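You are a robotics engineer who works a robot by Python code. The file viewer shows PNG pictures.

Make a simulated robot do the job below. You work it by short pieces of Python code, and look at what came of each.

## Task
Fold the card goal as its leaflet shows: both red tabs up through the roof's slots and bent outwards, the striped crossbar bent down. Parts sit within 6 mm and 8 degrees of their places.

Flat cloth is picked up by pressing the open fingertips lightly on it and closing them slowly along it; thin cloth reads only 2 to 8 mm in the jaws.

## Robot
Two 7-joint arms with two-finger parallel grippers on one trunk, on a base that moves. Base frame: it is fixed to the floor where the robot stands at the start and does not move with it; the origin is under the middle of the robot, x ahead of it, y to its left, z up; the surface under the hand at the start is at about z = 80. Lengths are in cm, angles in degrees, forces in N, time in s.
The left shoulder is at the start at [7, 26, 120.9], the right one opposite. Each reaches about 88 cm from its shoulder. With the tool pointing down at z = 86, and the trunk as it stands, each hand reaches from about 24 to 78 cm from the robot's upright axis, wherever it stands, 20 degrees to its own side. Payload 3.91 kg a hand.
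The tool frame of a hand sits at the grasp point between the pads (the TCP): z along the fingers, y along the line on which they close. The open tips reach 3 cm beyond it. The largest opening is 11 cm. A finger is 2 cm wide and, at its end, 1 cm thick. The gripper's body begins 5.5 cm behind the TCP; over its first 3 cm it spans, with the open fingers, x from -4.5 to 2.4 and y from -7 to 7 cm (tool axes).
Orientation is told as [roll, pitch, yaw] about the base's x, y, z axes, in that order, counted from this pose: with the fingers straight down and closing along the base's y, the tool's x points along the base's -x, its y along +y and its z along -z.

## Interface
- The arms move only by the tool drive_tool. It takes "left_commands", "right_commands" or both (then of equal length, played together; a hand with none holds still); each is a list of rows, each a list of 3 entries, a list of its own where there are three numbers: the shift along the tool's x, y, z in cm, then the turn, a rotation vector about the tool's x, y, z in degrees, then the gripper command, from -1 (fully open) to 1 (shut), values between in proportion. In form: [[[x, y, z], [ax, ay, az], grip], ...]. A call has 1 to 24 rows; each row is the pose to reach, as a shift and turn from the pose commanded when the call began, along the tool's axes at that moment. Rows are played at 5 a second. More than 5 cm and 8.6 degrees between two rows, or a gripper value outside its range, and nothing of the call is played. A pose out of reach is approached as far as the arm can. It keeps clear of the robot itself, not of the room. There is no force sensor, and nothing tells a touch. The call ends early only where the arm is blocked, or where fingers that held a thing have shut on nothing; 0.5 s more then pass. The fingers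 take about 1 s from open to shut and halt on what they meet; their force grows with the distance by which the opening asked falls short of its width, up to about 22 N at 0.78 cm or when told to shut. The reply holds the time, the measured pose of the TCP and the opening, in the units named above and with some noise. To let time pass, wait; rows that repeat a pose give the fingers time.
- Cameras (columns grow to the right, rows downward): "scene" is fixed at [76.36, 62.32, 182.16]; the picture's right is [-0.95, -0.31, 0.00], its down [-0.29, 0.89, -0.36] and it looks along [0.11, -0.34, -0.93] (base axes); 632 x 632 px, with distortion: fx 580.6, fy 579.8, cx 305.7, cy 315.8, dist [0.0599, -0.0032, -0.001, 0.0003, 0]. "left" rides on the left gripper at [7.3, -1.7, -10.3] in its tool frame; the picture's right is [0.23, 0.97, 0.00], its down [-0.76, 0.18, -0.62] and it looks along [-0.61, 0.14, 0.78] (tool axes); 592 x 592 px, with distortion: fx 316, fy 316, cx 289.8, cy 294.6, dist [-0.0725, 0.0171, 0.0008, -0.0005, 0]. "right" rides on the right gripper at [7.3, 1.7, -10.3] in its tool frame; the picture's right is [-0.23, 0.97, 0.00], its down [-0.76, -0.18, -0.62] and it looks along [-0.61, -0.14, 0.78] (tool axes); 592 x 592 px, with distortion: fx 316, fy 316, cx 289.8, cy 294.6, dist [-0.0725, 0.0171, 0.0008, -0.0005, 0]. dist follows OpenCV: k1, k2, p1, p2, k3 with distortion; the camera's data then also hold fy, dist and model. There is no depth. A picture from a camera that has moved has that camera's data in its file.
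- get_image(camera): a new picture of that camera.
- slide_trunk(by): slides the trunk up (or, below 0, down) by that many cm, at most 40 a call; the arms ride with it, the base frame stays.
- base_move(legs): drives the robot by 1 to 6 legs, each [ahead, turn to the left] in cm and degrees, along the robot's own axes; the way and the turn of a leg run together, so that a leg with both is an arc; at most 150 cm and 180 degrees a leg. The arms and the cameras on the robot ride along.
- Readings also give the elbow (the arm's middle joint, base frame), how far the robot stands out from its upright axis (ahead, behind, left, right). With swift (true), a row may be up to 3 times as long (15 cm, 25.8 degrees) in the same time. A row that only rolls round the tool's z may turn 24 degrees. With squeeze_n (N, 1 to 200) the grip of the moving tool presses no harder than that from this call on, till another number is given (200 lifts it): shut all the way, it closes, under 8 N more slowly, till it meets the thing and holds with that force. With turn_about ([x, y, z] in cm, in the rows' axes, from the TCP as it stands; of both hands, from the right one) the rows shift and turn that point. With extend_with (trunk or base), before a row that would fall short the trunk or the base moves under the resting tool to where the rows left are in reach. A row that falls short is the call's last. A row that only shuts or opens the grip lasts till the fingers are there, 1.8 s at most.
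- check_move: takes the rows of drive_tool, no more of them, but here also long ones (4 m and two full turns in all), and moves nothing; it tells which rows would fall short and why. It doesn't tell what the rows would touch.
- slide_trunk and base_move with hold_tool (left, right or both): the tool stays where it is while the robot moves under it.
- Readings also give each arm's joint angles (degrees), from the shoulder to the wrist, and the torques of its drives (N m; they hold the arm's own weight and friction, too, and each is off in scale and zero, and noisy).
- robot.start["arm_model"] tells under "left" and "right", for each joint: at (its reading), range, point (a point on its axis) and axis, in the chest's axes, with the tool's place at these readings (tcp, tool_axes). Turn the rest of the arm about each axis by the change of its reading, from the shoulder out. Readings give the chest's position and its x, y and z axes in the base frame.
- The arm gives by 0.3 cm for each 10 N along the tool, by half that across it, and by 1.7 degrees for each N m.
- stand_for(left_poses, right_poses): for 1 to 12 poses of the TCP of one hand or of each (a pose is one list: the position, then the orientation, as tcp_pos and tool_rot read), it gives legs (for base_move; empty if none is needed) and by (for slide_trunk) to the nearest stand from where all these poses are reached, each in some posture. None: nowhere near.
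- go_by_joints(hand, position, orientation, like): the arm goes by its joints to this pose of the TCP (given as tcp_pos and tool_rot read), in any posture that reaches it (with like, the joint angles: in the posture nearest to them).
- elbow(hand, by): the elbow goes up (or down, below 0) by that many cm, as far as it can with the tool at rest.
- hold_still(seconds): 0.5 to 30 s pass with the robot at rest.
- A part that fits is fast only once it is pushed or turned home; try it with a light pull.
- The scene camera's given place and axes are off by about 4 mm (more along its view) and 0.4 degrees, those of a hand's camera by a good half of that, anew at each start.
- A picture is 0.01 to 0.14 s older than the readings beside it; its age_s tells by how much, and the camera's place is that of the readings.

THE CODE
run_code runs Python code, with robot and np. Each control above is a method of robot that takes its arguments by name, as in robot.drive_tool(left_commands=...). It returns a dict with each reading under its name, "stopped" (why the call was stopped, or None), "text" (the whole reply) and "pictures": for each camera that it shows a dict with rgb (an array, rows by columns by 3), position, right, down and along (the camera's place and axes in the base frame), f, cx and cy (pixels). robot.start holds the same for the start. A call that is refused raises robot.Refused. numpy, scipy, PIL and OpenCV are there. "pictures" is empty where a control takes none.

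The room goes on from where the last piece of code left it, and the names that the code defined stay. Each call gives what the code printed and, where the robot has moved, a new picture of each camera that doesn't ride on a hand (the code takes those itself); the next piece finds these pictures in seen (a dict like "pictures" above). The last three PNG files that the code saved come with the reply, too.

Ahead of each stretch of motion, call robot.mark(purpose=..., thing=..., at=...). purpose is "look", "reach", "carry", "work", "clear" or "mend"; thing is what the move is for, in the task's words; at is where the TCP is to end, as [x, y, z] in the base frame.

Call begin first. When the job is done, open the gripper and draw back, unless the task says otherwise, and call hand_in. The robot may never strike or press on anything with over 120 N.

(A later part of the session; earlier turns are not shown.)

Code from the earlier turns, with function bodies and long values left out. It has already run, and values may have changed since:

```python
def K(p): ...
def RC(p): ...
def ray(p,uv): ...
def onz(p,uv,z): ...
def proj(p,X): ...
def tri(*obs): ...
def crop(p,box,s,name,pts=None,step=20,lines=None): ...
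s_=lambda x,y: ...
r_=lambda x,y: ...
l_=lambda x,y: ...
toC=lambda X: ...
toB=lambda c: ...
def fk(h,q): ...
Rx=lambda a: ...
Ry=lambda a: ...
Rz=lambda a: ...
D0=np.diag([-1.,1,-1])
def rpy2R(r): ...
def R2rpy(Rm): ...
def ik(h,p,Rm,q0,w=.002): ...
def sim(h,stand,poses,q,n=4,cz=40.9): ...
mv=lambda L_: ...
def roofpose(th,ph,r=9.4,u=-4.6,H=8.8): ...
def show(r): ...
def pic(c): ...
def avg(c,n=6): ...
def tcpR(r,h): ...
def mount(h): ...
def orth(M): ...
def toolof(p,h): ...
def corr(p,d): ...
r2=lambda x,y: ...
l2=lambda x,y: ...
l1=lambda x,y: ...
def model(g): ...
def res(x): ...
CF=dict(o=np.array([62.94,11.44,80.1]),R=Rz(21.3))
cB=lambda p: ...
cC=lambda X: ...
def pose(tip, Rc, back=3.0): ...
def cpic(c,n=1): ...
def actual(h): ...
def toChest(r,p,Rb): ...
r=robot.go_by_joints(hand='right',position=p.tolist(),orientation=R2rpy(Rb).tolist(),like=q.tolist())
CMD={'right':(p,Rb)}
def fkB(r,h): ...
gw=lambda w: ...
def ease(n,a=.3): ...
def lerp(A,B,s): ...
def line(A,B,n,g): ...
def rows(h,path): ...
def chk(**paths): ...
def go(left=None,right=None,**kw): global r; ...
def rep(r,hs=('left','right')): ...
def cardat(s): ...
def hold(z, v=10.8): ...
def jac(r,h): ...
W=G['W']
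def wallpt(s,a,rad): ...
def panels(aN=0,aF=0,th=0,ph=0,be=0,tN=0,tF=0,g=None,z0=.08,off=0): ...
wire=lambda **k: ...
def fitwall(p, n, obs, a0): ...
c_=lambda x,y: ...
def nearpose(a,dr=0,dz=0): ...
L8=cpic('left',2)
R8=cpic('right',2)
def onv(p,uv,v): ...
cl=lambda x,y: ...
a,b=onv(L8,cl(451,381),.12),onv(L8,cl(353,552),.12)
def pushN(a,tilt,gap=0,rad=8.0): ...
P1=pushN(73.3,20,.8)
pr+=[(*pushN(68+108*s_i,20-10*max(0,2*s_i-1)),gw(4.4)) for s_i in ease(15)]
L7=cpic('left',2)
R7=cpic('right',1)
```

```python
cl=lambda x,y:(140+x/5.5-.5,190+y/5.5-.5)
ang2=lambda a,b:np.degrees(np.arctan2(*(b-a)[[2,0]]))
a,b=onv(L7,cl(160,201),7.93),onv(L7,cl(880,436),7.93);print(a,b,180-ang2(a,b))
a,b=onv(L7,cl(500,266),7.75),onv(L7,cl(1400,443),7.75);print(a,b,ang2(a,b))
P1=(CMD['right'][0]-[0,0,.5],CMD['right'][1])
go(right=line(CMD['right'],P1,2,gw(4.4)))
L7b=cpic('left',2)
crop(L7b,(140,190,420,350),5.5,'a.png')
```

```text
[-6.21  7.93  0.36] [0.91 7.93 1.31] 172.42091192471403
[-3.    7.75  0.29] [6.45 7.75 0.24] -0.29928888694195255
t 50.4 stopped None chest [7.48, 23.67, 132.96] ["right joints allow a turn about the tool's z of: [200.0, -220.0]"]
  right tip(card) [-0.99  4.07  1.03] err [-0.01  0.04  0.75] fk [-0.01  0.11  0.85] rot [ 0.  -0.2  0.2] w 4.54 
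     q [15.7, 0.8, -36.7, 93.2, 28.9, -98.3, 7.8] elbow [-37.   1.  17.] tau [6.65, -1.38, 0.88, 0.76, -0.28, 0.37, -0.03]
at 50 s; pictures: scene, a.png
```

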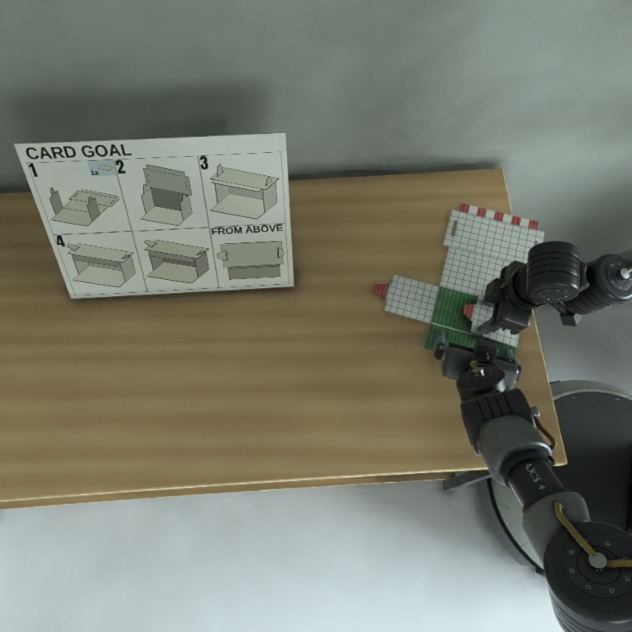

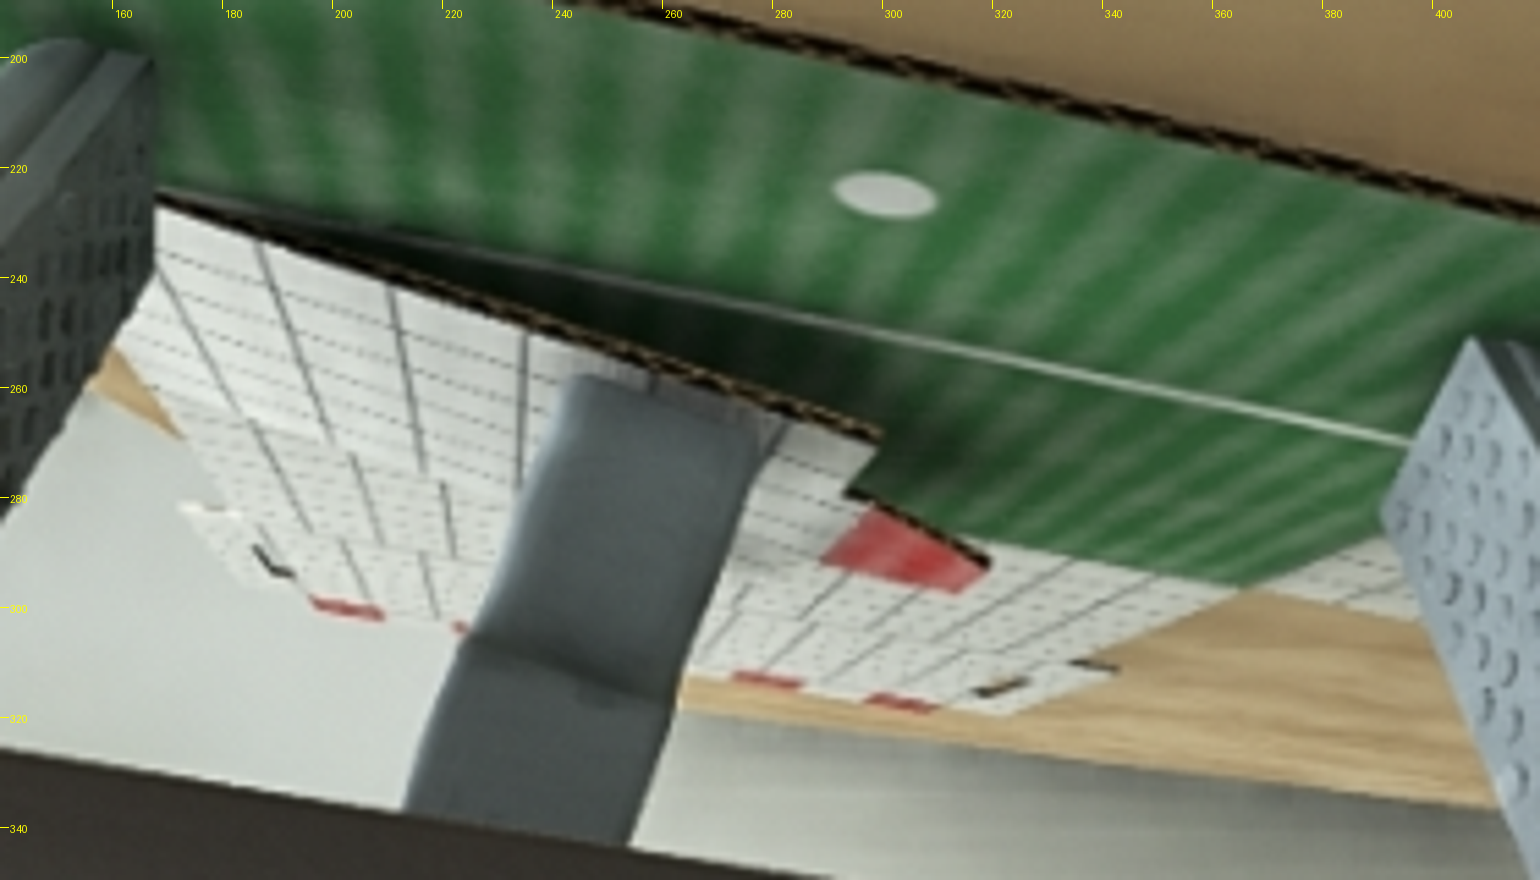

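```python
pr=[(*pushN(172-92*s_i,10+10*min(1,2*s_i)),gw(4.4)) for s_i in ease(11)]
robot.mark(purpose='clear',thing='near side wall',at=pr[-1][0].tolist())
go(right=pr)
L8=cpic('left',2);R8=cpic('right',2)
crop(L8,(60,190,340,350),5.5,'a.png',lines=wire(aN=90));crop(R8,(0,0,592,400),2.5,'b.png',lines=wire(aN=90))
```

```text
t 53.0 stopped None chest [7.61, 23.61, 132.84] ["right joints allow a turn about the tool's z of: [140.0, -30.0]"]
  right tip(card) [-10.49   4.02   7.66] err [-0.1  -0.01  0.06] fk [-0.1  -0.02  0.04] rot [-0.  -0.   0.1] w 4.49 
     q [19.4, 19.7, -65.6, 122.8, 27.2, -106.2, 40.8] elbow [-40.  -9.  19.] tau [9.23, 0.08, 3.33, 4.73, 0.1, 0.26, -0.08]
at 53 s; pictures: scene, a.png, b.png
```

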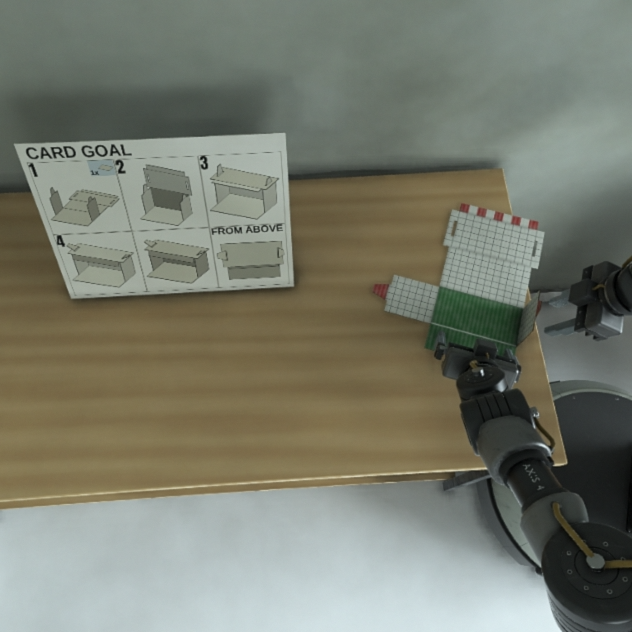

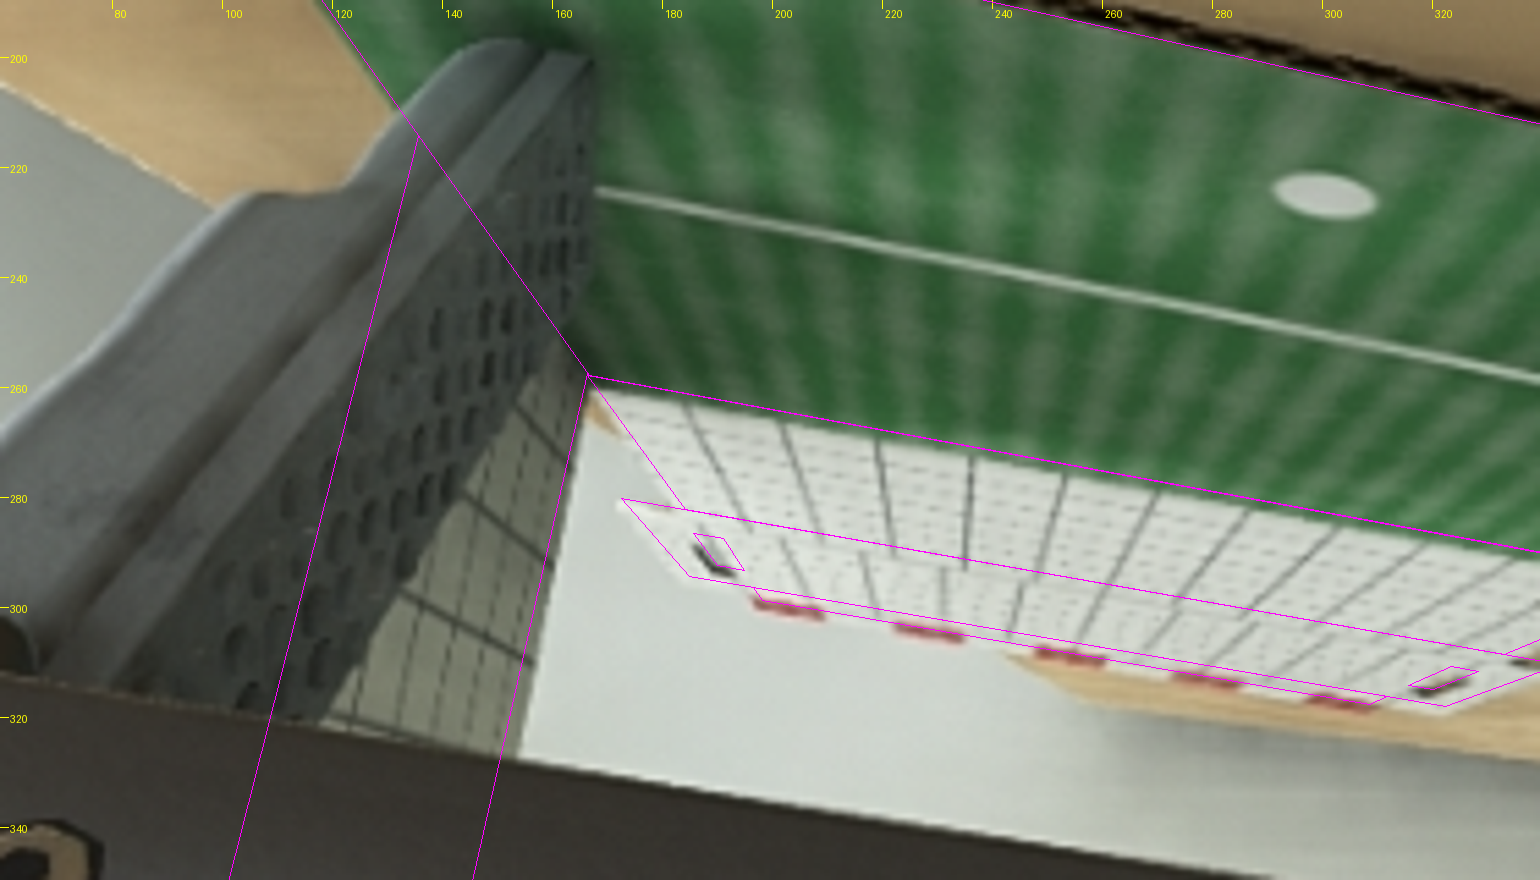

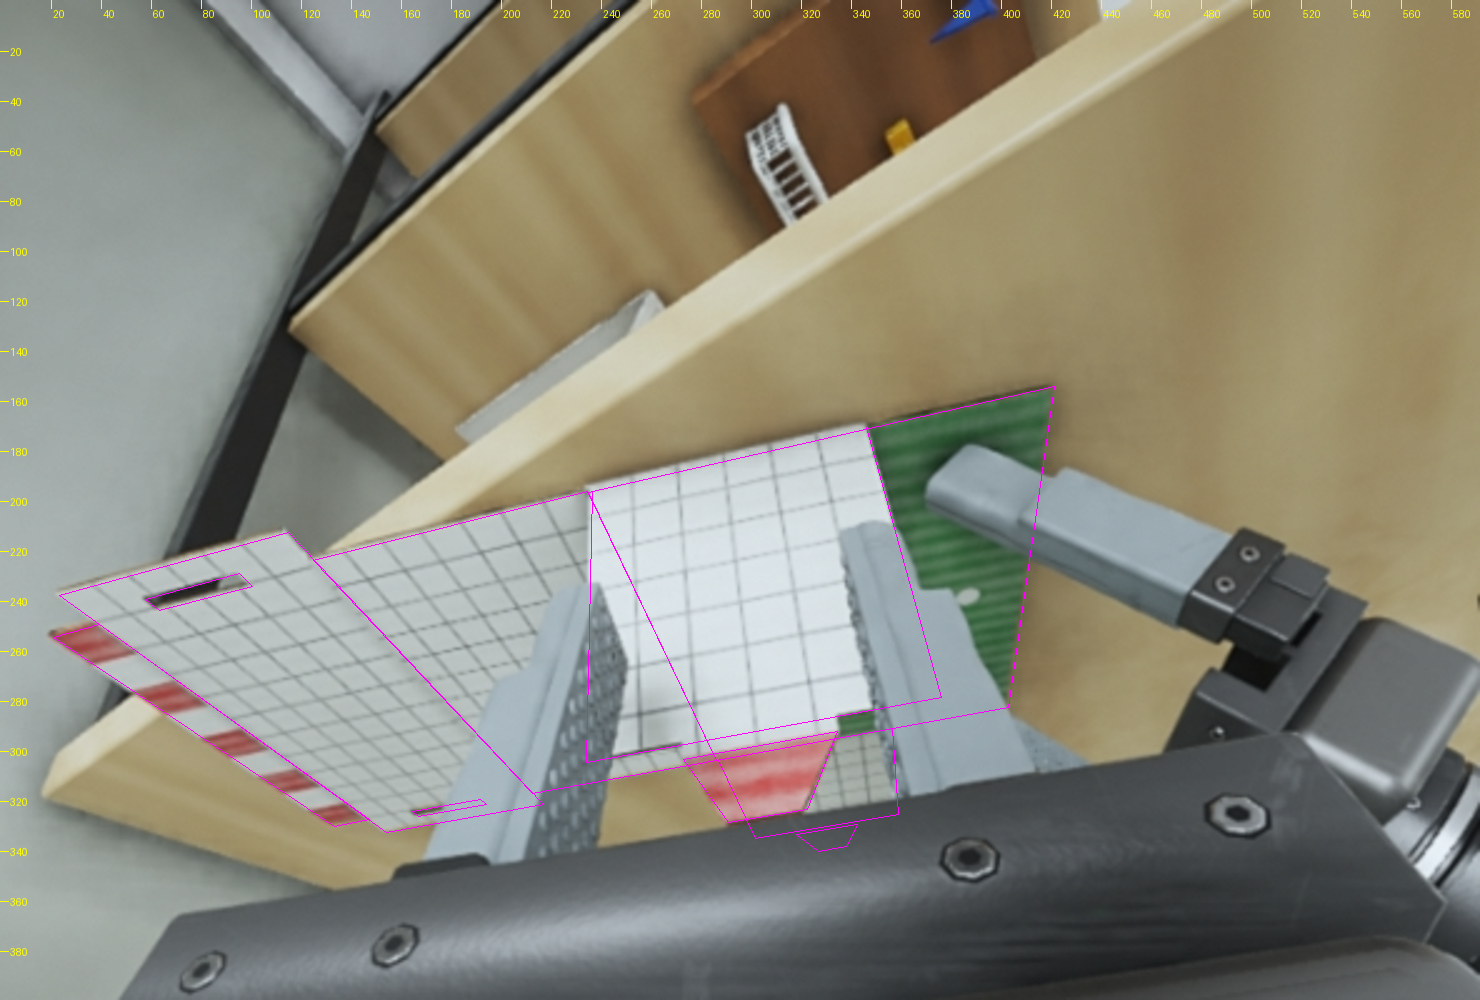

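```python
from scipy.ndimage import map_coordinates,gaussian_filter
def edgepts(p,a,b,n=14,w=3.,pol=0):
    a=np.array(a,float);b=np.array(b,float);t=(b-a)/np.linalg.norm(b-a);nn=np.array([-t[1],t[0]]);im=p['rgb'].astype(float);out=[]
    ss=np.arange(-w,w+.01,.1)
    for k in np.linspace(0,1,n):
        c=a+(b-a)*k
        prof=np.mean([[map_coordinates(im[...,ch],[c[1]+ss*nn[1]+e*t[1],c[0]+ss*nn[0]+e*t[0]],order=1) for ch in range(3)] for e in(-1.5,-.5,.5,1.5)],0)
        g=gaussian_filter(prof,(0,6),order=(0,1),mode='nearest');g=np.linalg.norm(g,axis=0) if pol==0 else pol*g.sum(0)
        out.append(c+ss[np.argmax(g)]*nn)
    return np.array(out)
def linefit(P):
    P=np.array(P);k=np.ones(len(P),bool)
    for i in range(3):
        c=P[k].mean(0);d=np.linalg.svd(P[k]-c)[2][0];e=np.linalg.norm((P-c)-np.outer((P-c)@d,d),axis=1);k=e<=max(2*np.median(e),1e-3)
    return c,d*np.sign(d@(P[-1]-P[0])),float(np.median(e))
cl=lambda x,y:(60+x/5.5-.5,190+y/5.5-.5)
E=edgepts(L8,cl(580,440),cl(520,745));c,d,e=linefit([onv(L8,q,.12) for q in E]);print(c,180-ang2(0*d,d),e)
E=edgepts(L8,(172,261),(360,295),n=25);c,d,e=linefit([onv(L8,q,0) for q in E]);print(c,ang2(0*d,d),e)
E=edgepts(L8,(105,157),(480,243),n=25,pol=-1);c,d,e=linefit([onv(L8,q,12.94) for q in E]);print(c,ang2(0*d,d),e)
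crop(R8,(215,140,435,340),7,'b.png')
S8=cpic('scene',4);crop(S8,(490,270,570,360),14,'a.png',lines=wire(aN=90,off=.1),step=10)
```

```text
[-7.79  0.12  3.35] 91.71227190155845 0.0022127558802002606
[-0.17  0.    0.25] 0.04048517675416535 0.005123531071227839
[ 0.21 12.94  0.02] 0.13949516489593364 0.005999762969643078
at 53 s; pictures: b.png, a.png
```

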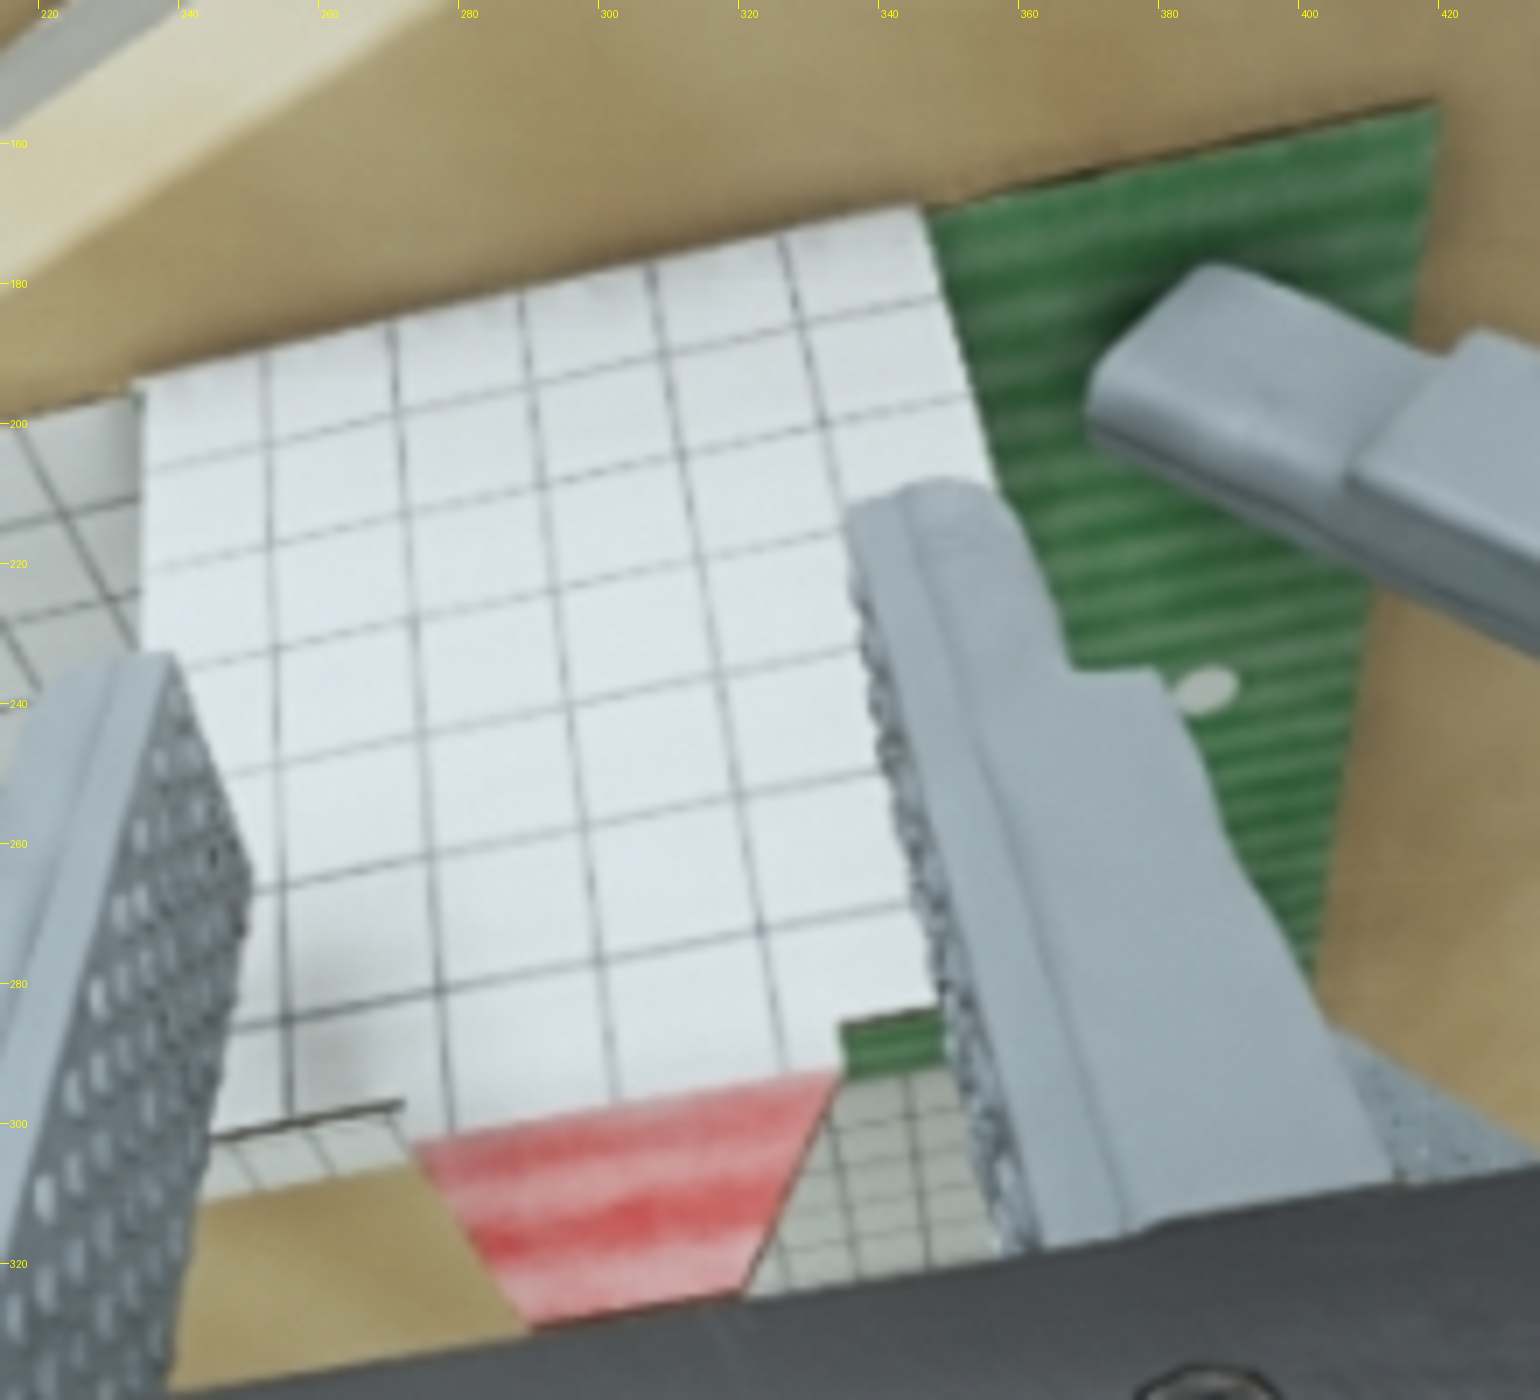

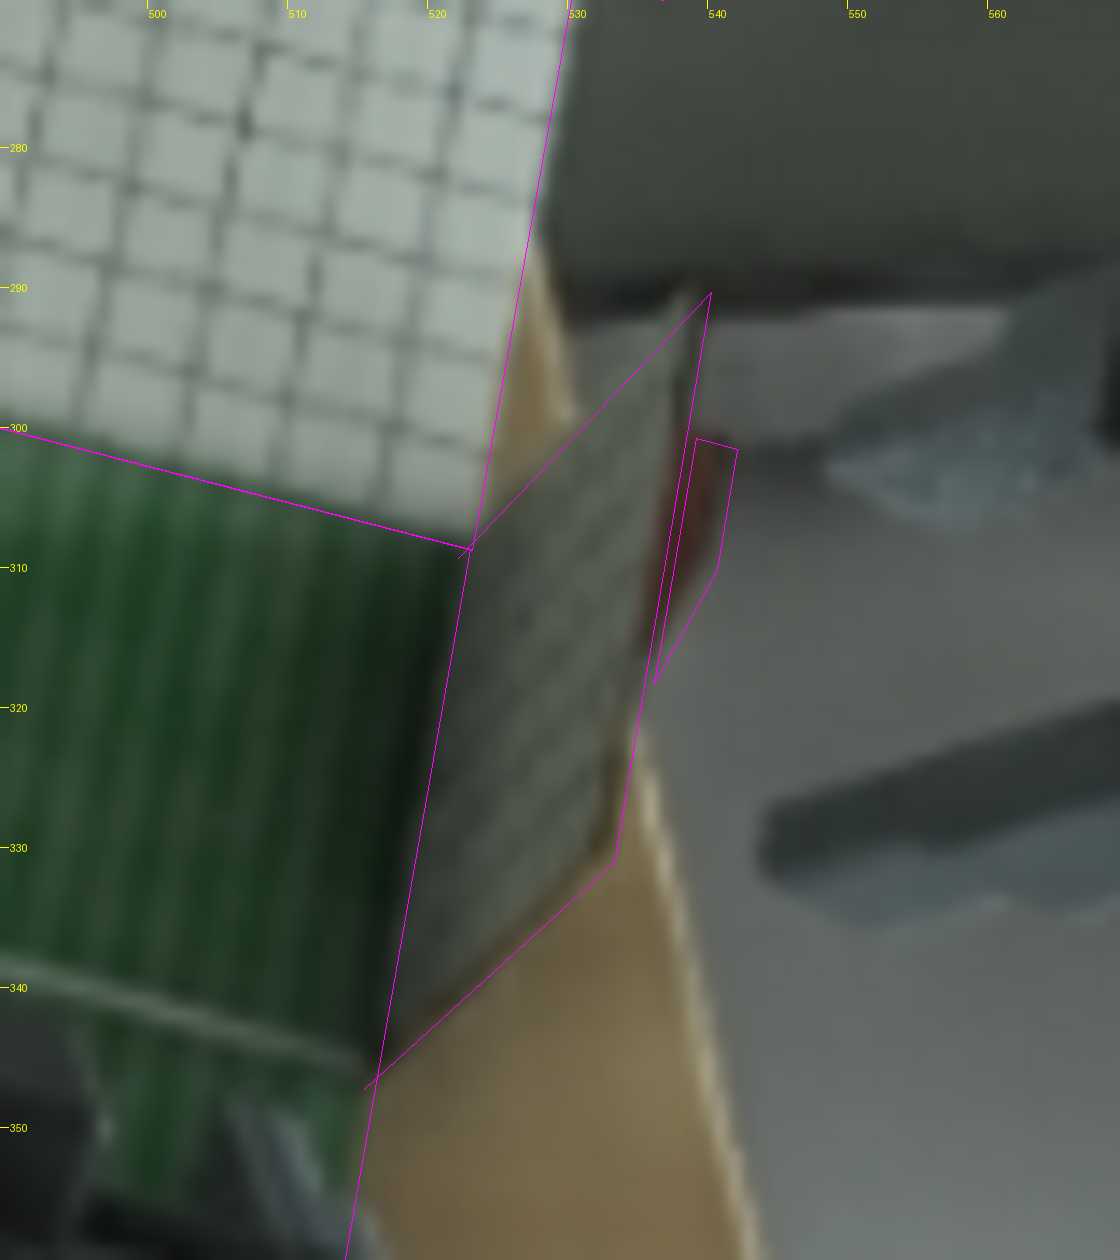

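```python
from scipy.interpolate import PchipInterpolator
def via(ts,P,n):
    f=PchipInterpolator(ts,np.array(P,float));return f(ease(n,.22)*ts[-1])
tip0=cC(CMD['right'][0]+3*CMD['right'][1][:,2])
way=via([0,.2,.6,.88,1],[[*tip0,20],[-9.0,4.05,10.6,22],[8,4.07,8,14],[17.0,4.08,2,1],[17.22,4.08,-.22,0]],17)
pr=[(*pose(w[:3],Ry(-w[3])@D0),gw(9.6)) for w in way]
print(way.round(1)[:6],chk(right=pr))
robot.mark(purpose='reach',thing='far side wall of the card goal',at=pr[-1][0].tolist())
go(right=pr)
L9=cpic('left',2);R9=cpic('right',2)
crop(L9,(400,240,592,360),8,'a.png',lines=wire(aN=90));crop(R9,(140,140,460,360),5,'b.png',lines=wire(aN=90))
E=edgepts(L9,cl(580,440),cl(520,745));c,d,e=linefit([onv(L9,q,.12) for q in E]);print(c,180-ang2(0*d,d),e)
```

```text
[[-10.4   4.    7.8  20.2]
 [-10.3   4.    8.5  20.7]
 [-10.    4.    9.5  21.4]
 [ -9.4   4.   10.4  21.9]
 [ -8.4   4.1  10.6  21.9]
 [ -5.9   4.1  10.3  21.1]] right hand would fall short: row 15, 16, 17 (row 15: the arm is stretched; short by 0.5 cm and 0.0 degrees; the last pose is in reach with the trunk moved by -5.0 cm; with extend_with the robot looks for a place from which the rows are in reach)
t 56.5 stopped None chest [7.71, 23.62, 132.84] ['right hand out of reach, approached as far as the arm can: row 15 (row 15: the arm is stretched; short by 0.4 cm and 0.0 degrees)', "right joints allow a turn about the tool's z of: [160.0, -190.0]"]
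  right tip(card) [16.96  4.13  0.92] err [-0.28  0.04  1.14] fk [-0.18  0.03  1.11] rot [ 0.2 -0.3  0.3] w 9.62 
     q [59.2, -13.1, -7.4, 9.4, 0.5, -69.2, 14.6] elbow [-15.   2.  37.] tau [24.68, -1.52, 0.66, 5.02, -0.11, -0.02, -0.1]
[-7.78  0.12  3.45] 91.70904968582967 0.002444389892273616
at 57 s; pictures: scene, a.png, b.png
```

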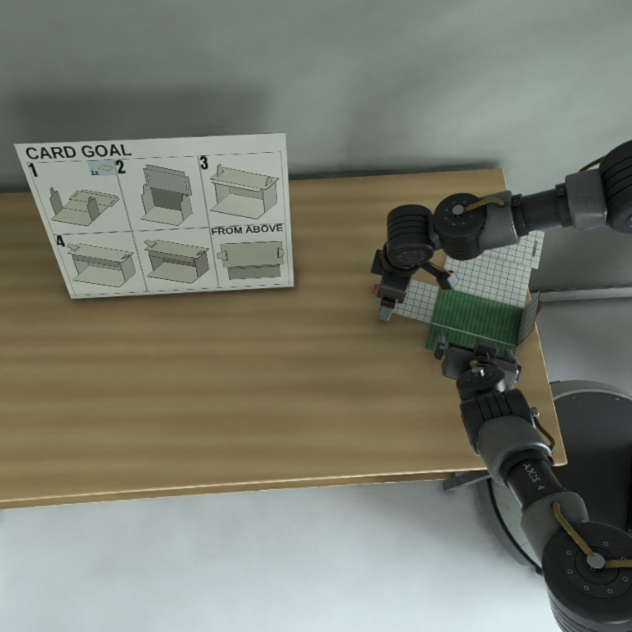

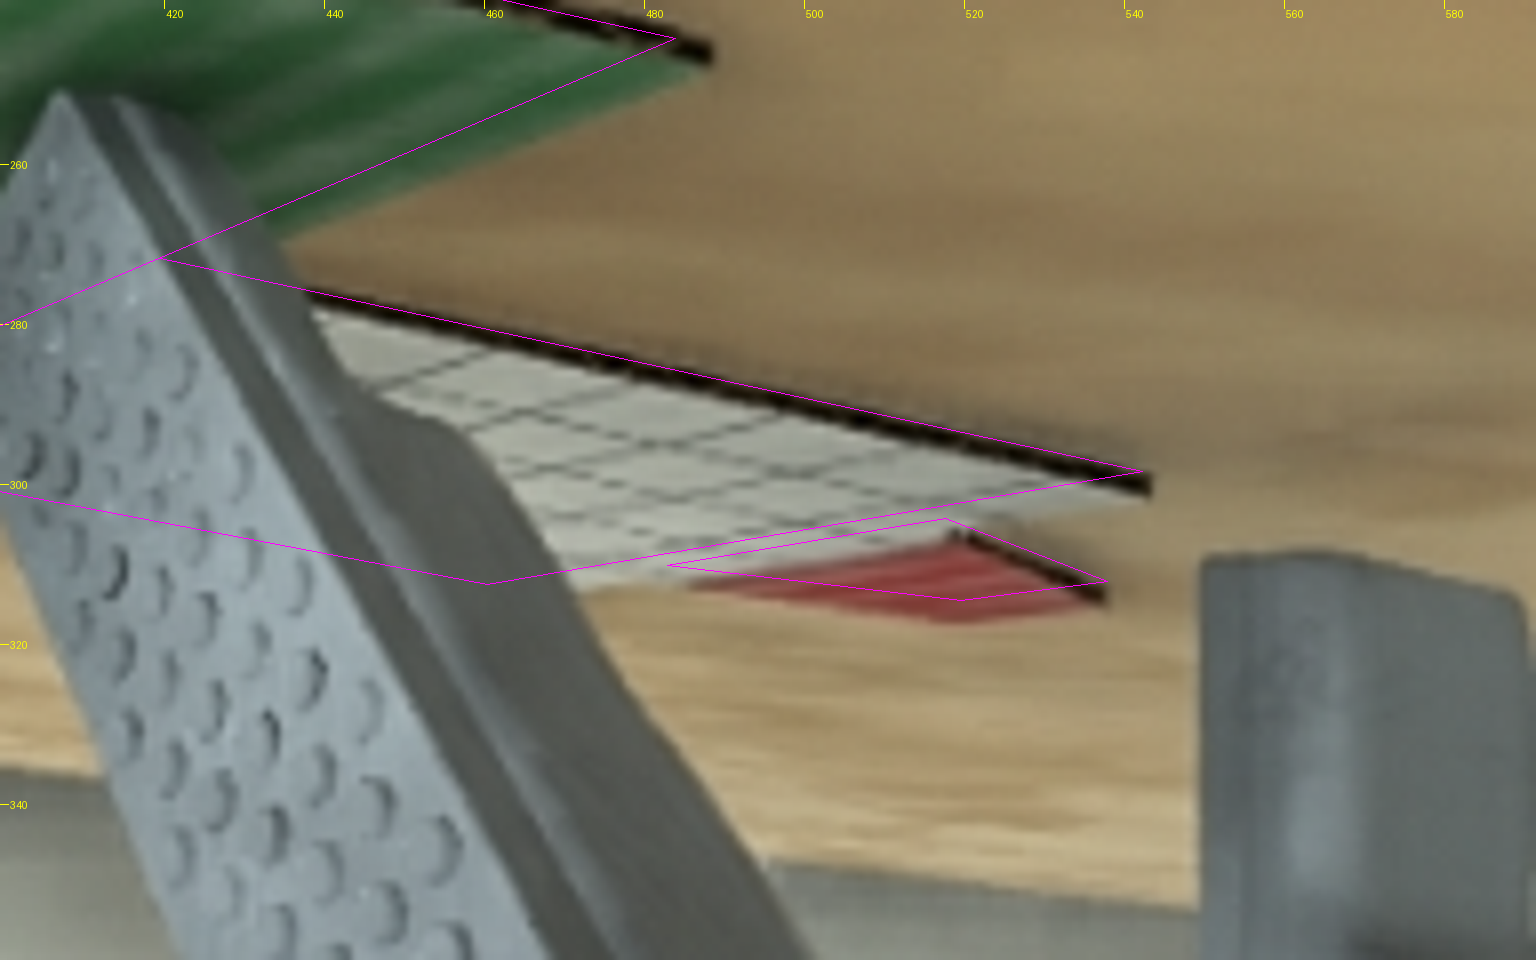

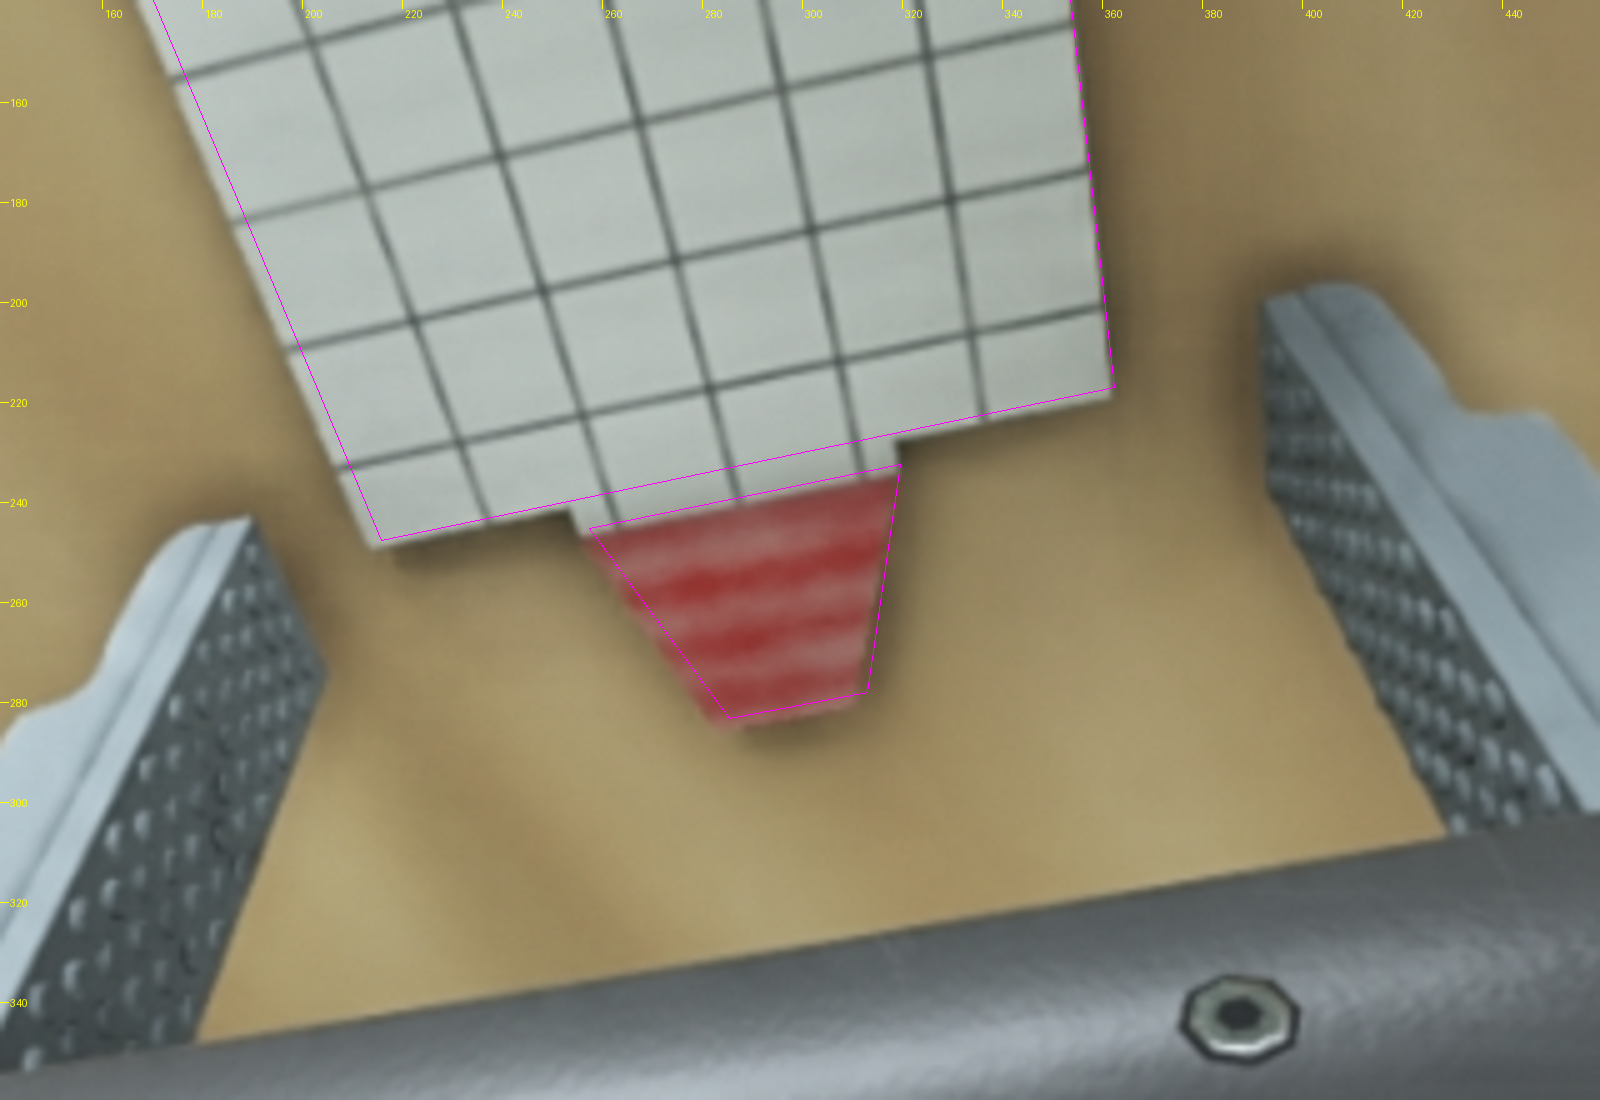

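```python
print(way[14])
f=fkB(r,'right');t=tcpR(r,'right');CMD['right']=((f[0]+t[0])/2,pr[14][1])
def farpose(a,tilt,dr=0,dz=0):
    Rt=Ry(-tilt)@D0;c=wallpt(1,a,8.95-dr)+[0,0,dz]   # wall's top corner
    return pose(c-.25*Rt[:,0],Rt,3.0)
pr=line(CMD['right'],farpose(0,6,dz=-.22),3,gw(9.6))
def OK(**k):
    t=chk(**k);assert t.startswith('every row'),t
OK(right=pr);go(right=pr)
L9=cpic('left',2);R9=cpic('right',2)
crop(L9,(400,240,592,360),8,'a.png');crop(R9,(140,140,460,360),5,'b.png',lines=wire(aN=90))
```

```text
[17.19  4.08  0.5   0.15]
t 57.6 stopped None chest [7.68, 23.64, 132.82] ["right joints allow a turn about the tool's z of: [190.0, -220.0]"]
  right tip(card) [17.25  4.05  0.03] err [0.07 0.01 0.12] fk [0.13 0.07 0.11] rot [-0.1  -0.2   0.19] w 9.61 
     q [47.3, -10.9, -12.6, 32.5, -1.1, -74.8, 17.6] elbow [-19.   2.  30.] tau [21.93, -1.99, 0.58, 5.03, -0.06, 0.16, 0.0]
at 58 s; pictures: scene, a.png, b.png
```

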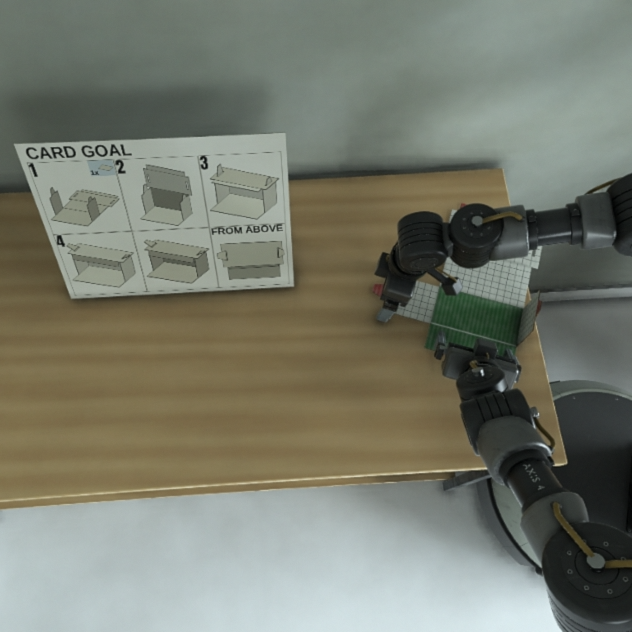

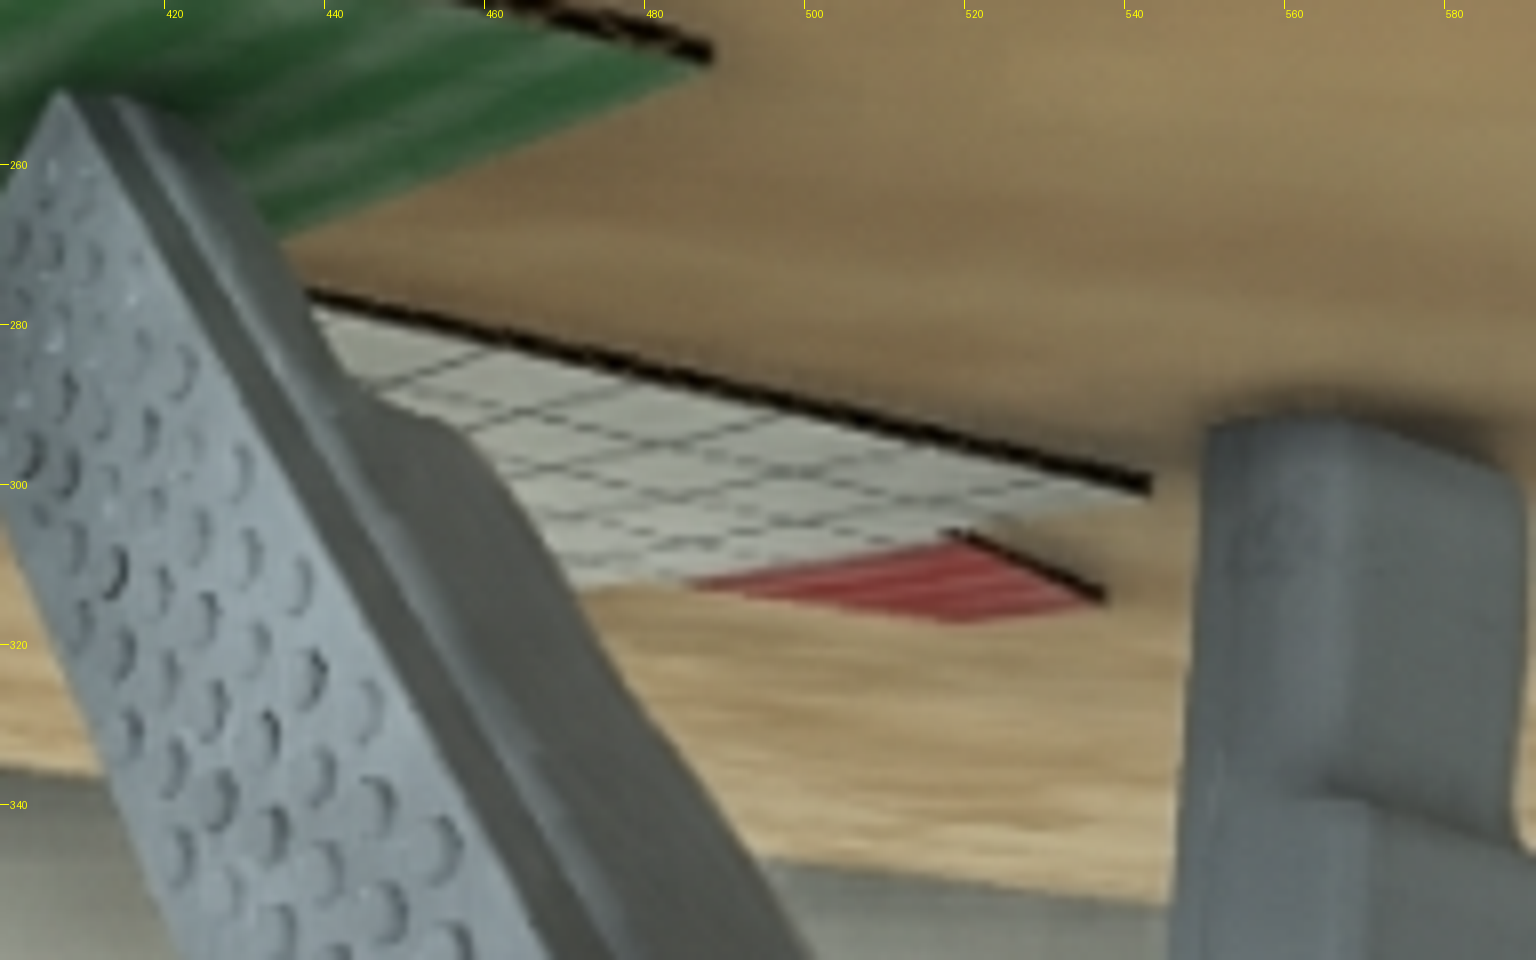

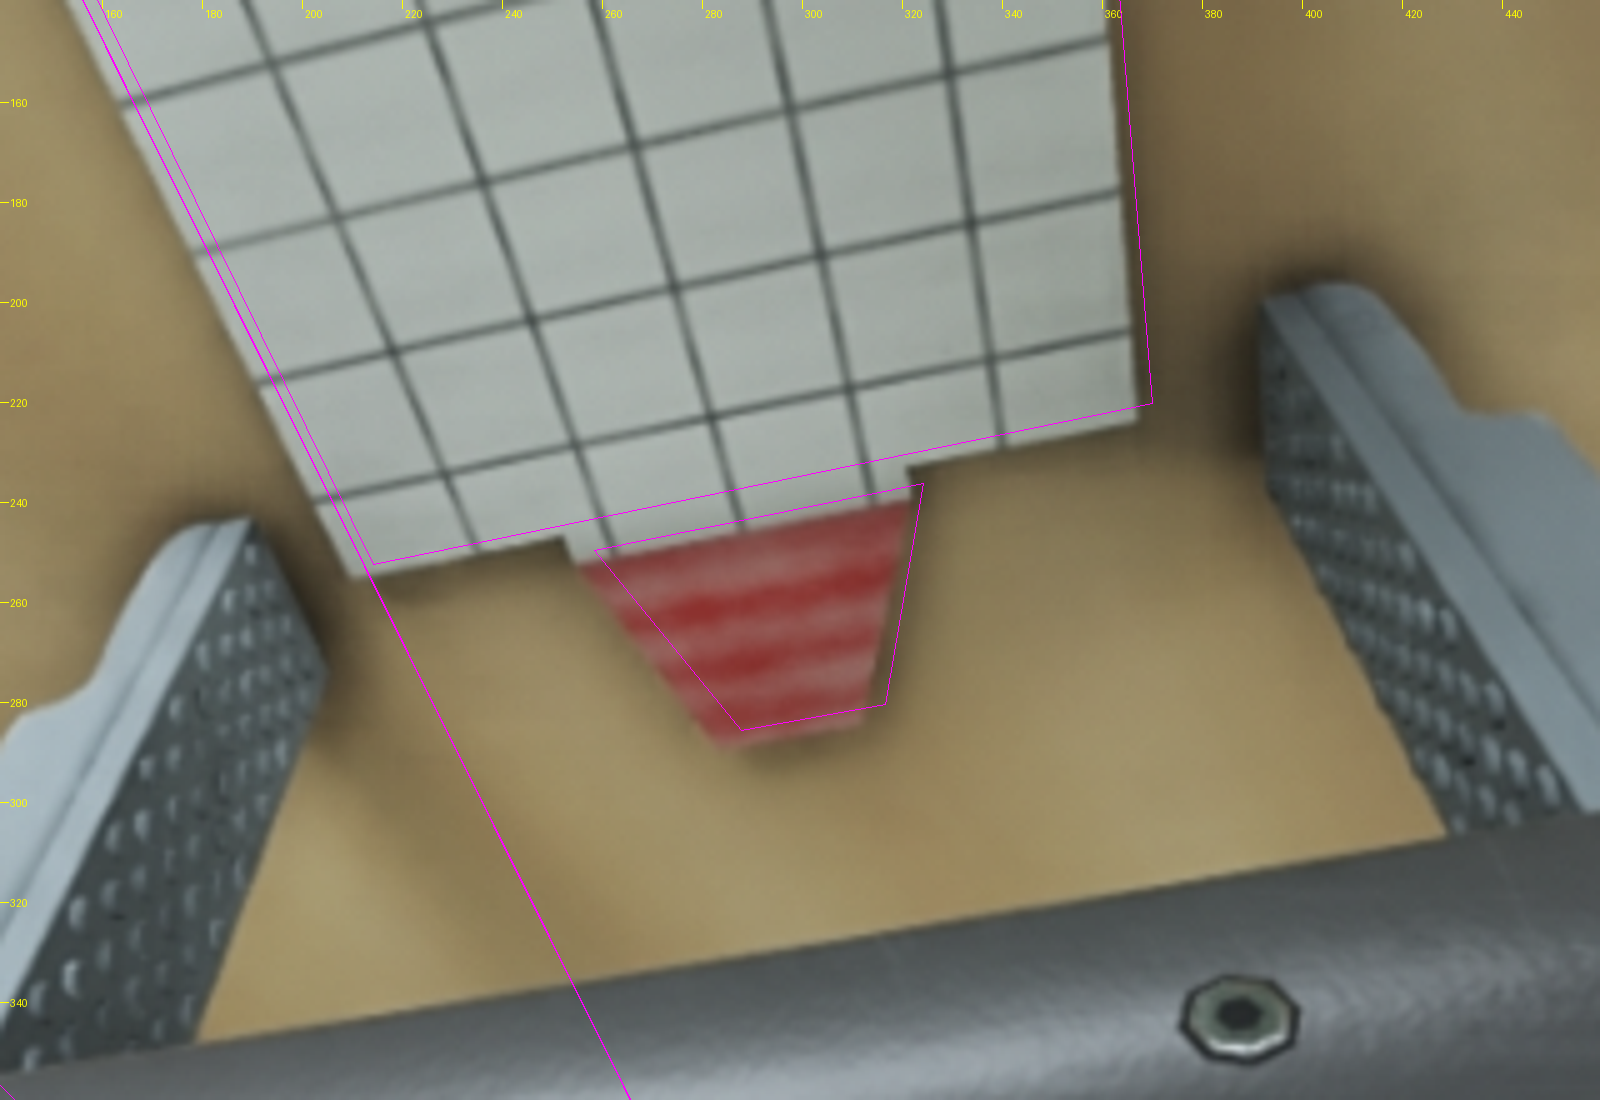

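```python
def farpose(a,tilt,dr=0,dz=-.17):
    Rt=Ry(-tilt)@D0;c=wallpt(1,a,8.95-dr)+[0,-.1,dz]
    return pose(c-.25*Rt[:,0],Rt,3.0)
P1=farpose(0,6,dz=-.25)
go(right=[(*P1,gw(9.6)),(*P1,1)],squeeze_n=4.5)
assert 7.5<r['right_width']<7.95
sm=lambda x:float(np.clip(x,0,1))
def fp(a): return farpose(a,6+8*sm(a/35)-7*sm((a-130)/42),.6*sm((a-20)/65))
pr=[(*fp(171*s_i),1) for s_i in ease(22,.25)]
plf=[(*hold(-.85),-1)]*22
OK(right=pr)
robot.mark(purpose='work',thing='far side wall (fold up and crease)',at=pr[-1][0].tolist())
go(right=pr,left=plf)
L7=cpic('left',1);R7=cpic('right',1)
crop(L7,(200,190,480,350),5.5,'a.png',lines=wire(aN=91.7,aF=172));crop(R7,(0,0,592,400),2.5,'b.png',lines=wire(aN=0,aF=172))
```

```text
t 59.4 stopped None chest [7.69, 23.64, 132.82] ["right joints allow a turn about the tool's z of: [190.0, -220.0]"]
  right tip(card) [17.25  3.88  0.02] err [ 0.06 -0.06  0.14] fk [ 0.15 -0.13  0.14] rot [ 0.  -0.4  0.1] w 7.75 
     q [46.9, -10.6, -12.6, 33.4, -1.1, -75.1, 17.6] elbow [-19.   2.  30.] tau [20.27, -2.33, 0.78, 4.72, -0.27, -0.02, -0.02]
t 64.0 stopped None chest [7.65, 23.53, 132.91] ["left joints allow a turn about the tool's z of: [250.0, -180.0]", "right joints allow a turn about the tool's z of: [200.0, -100.0]"]
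  left tip(card) [0.11 9.89 0.73] err [ 0.11 -0.11  0.91] fk [ 0.09 -0.32  0.94] rot [-0.9   0.08  0.04] w 11.0 
     q [65.6, 14.0, -111.8, 74.9, -22.2, 5.8, 57.5] elbow [ 3. 48. 37.] tau [12.02, 0.16, 0.12, -0.14, -0.92, -0.6, 0.04]
  right tip(card) [-0.05  3.93  1.35] err [-0.05  0.    0.08] fk [ 0.08 -0.18  0.16] rot [-0.3  -0.43  0.36] w 7.74 
     q [15.3, -3.0, -24.8, 91.6, 2.1, -100.0, 22.8] elbow [-36.   3.  17.] tau [13.06, -2.07, 0.79, 5.18, -0.09, 0.38, 0.07]
at 64 s; pictures: scene, a.png, b.png
```

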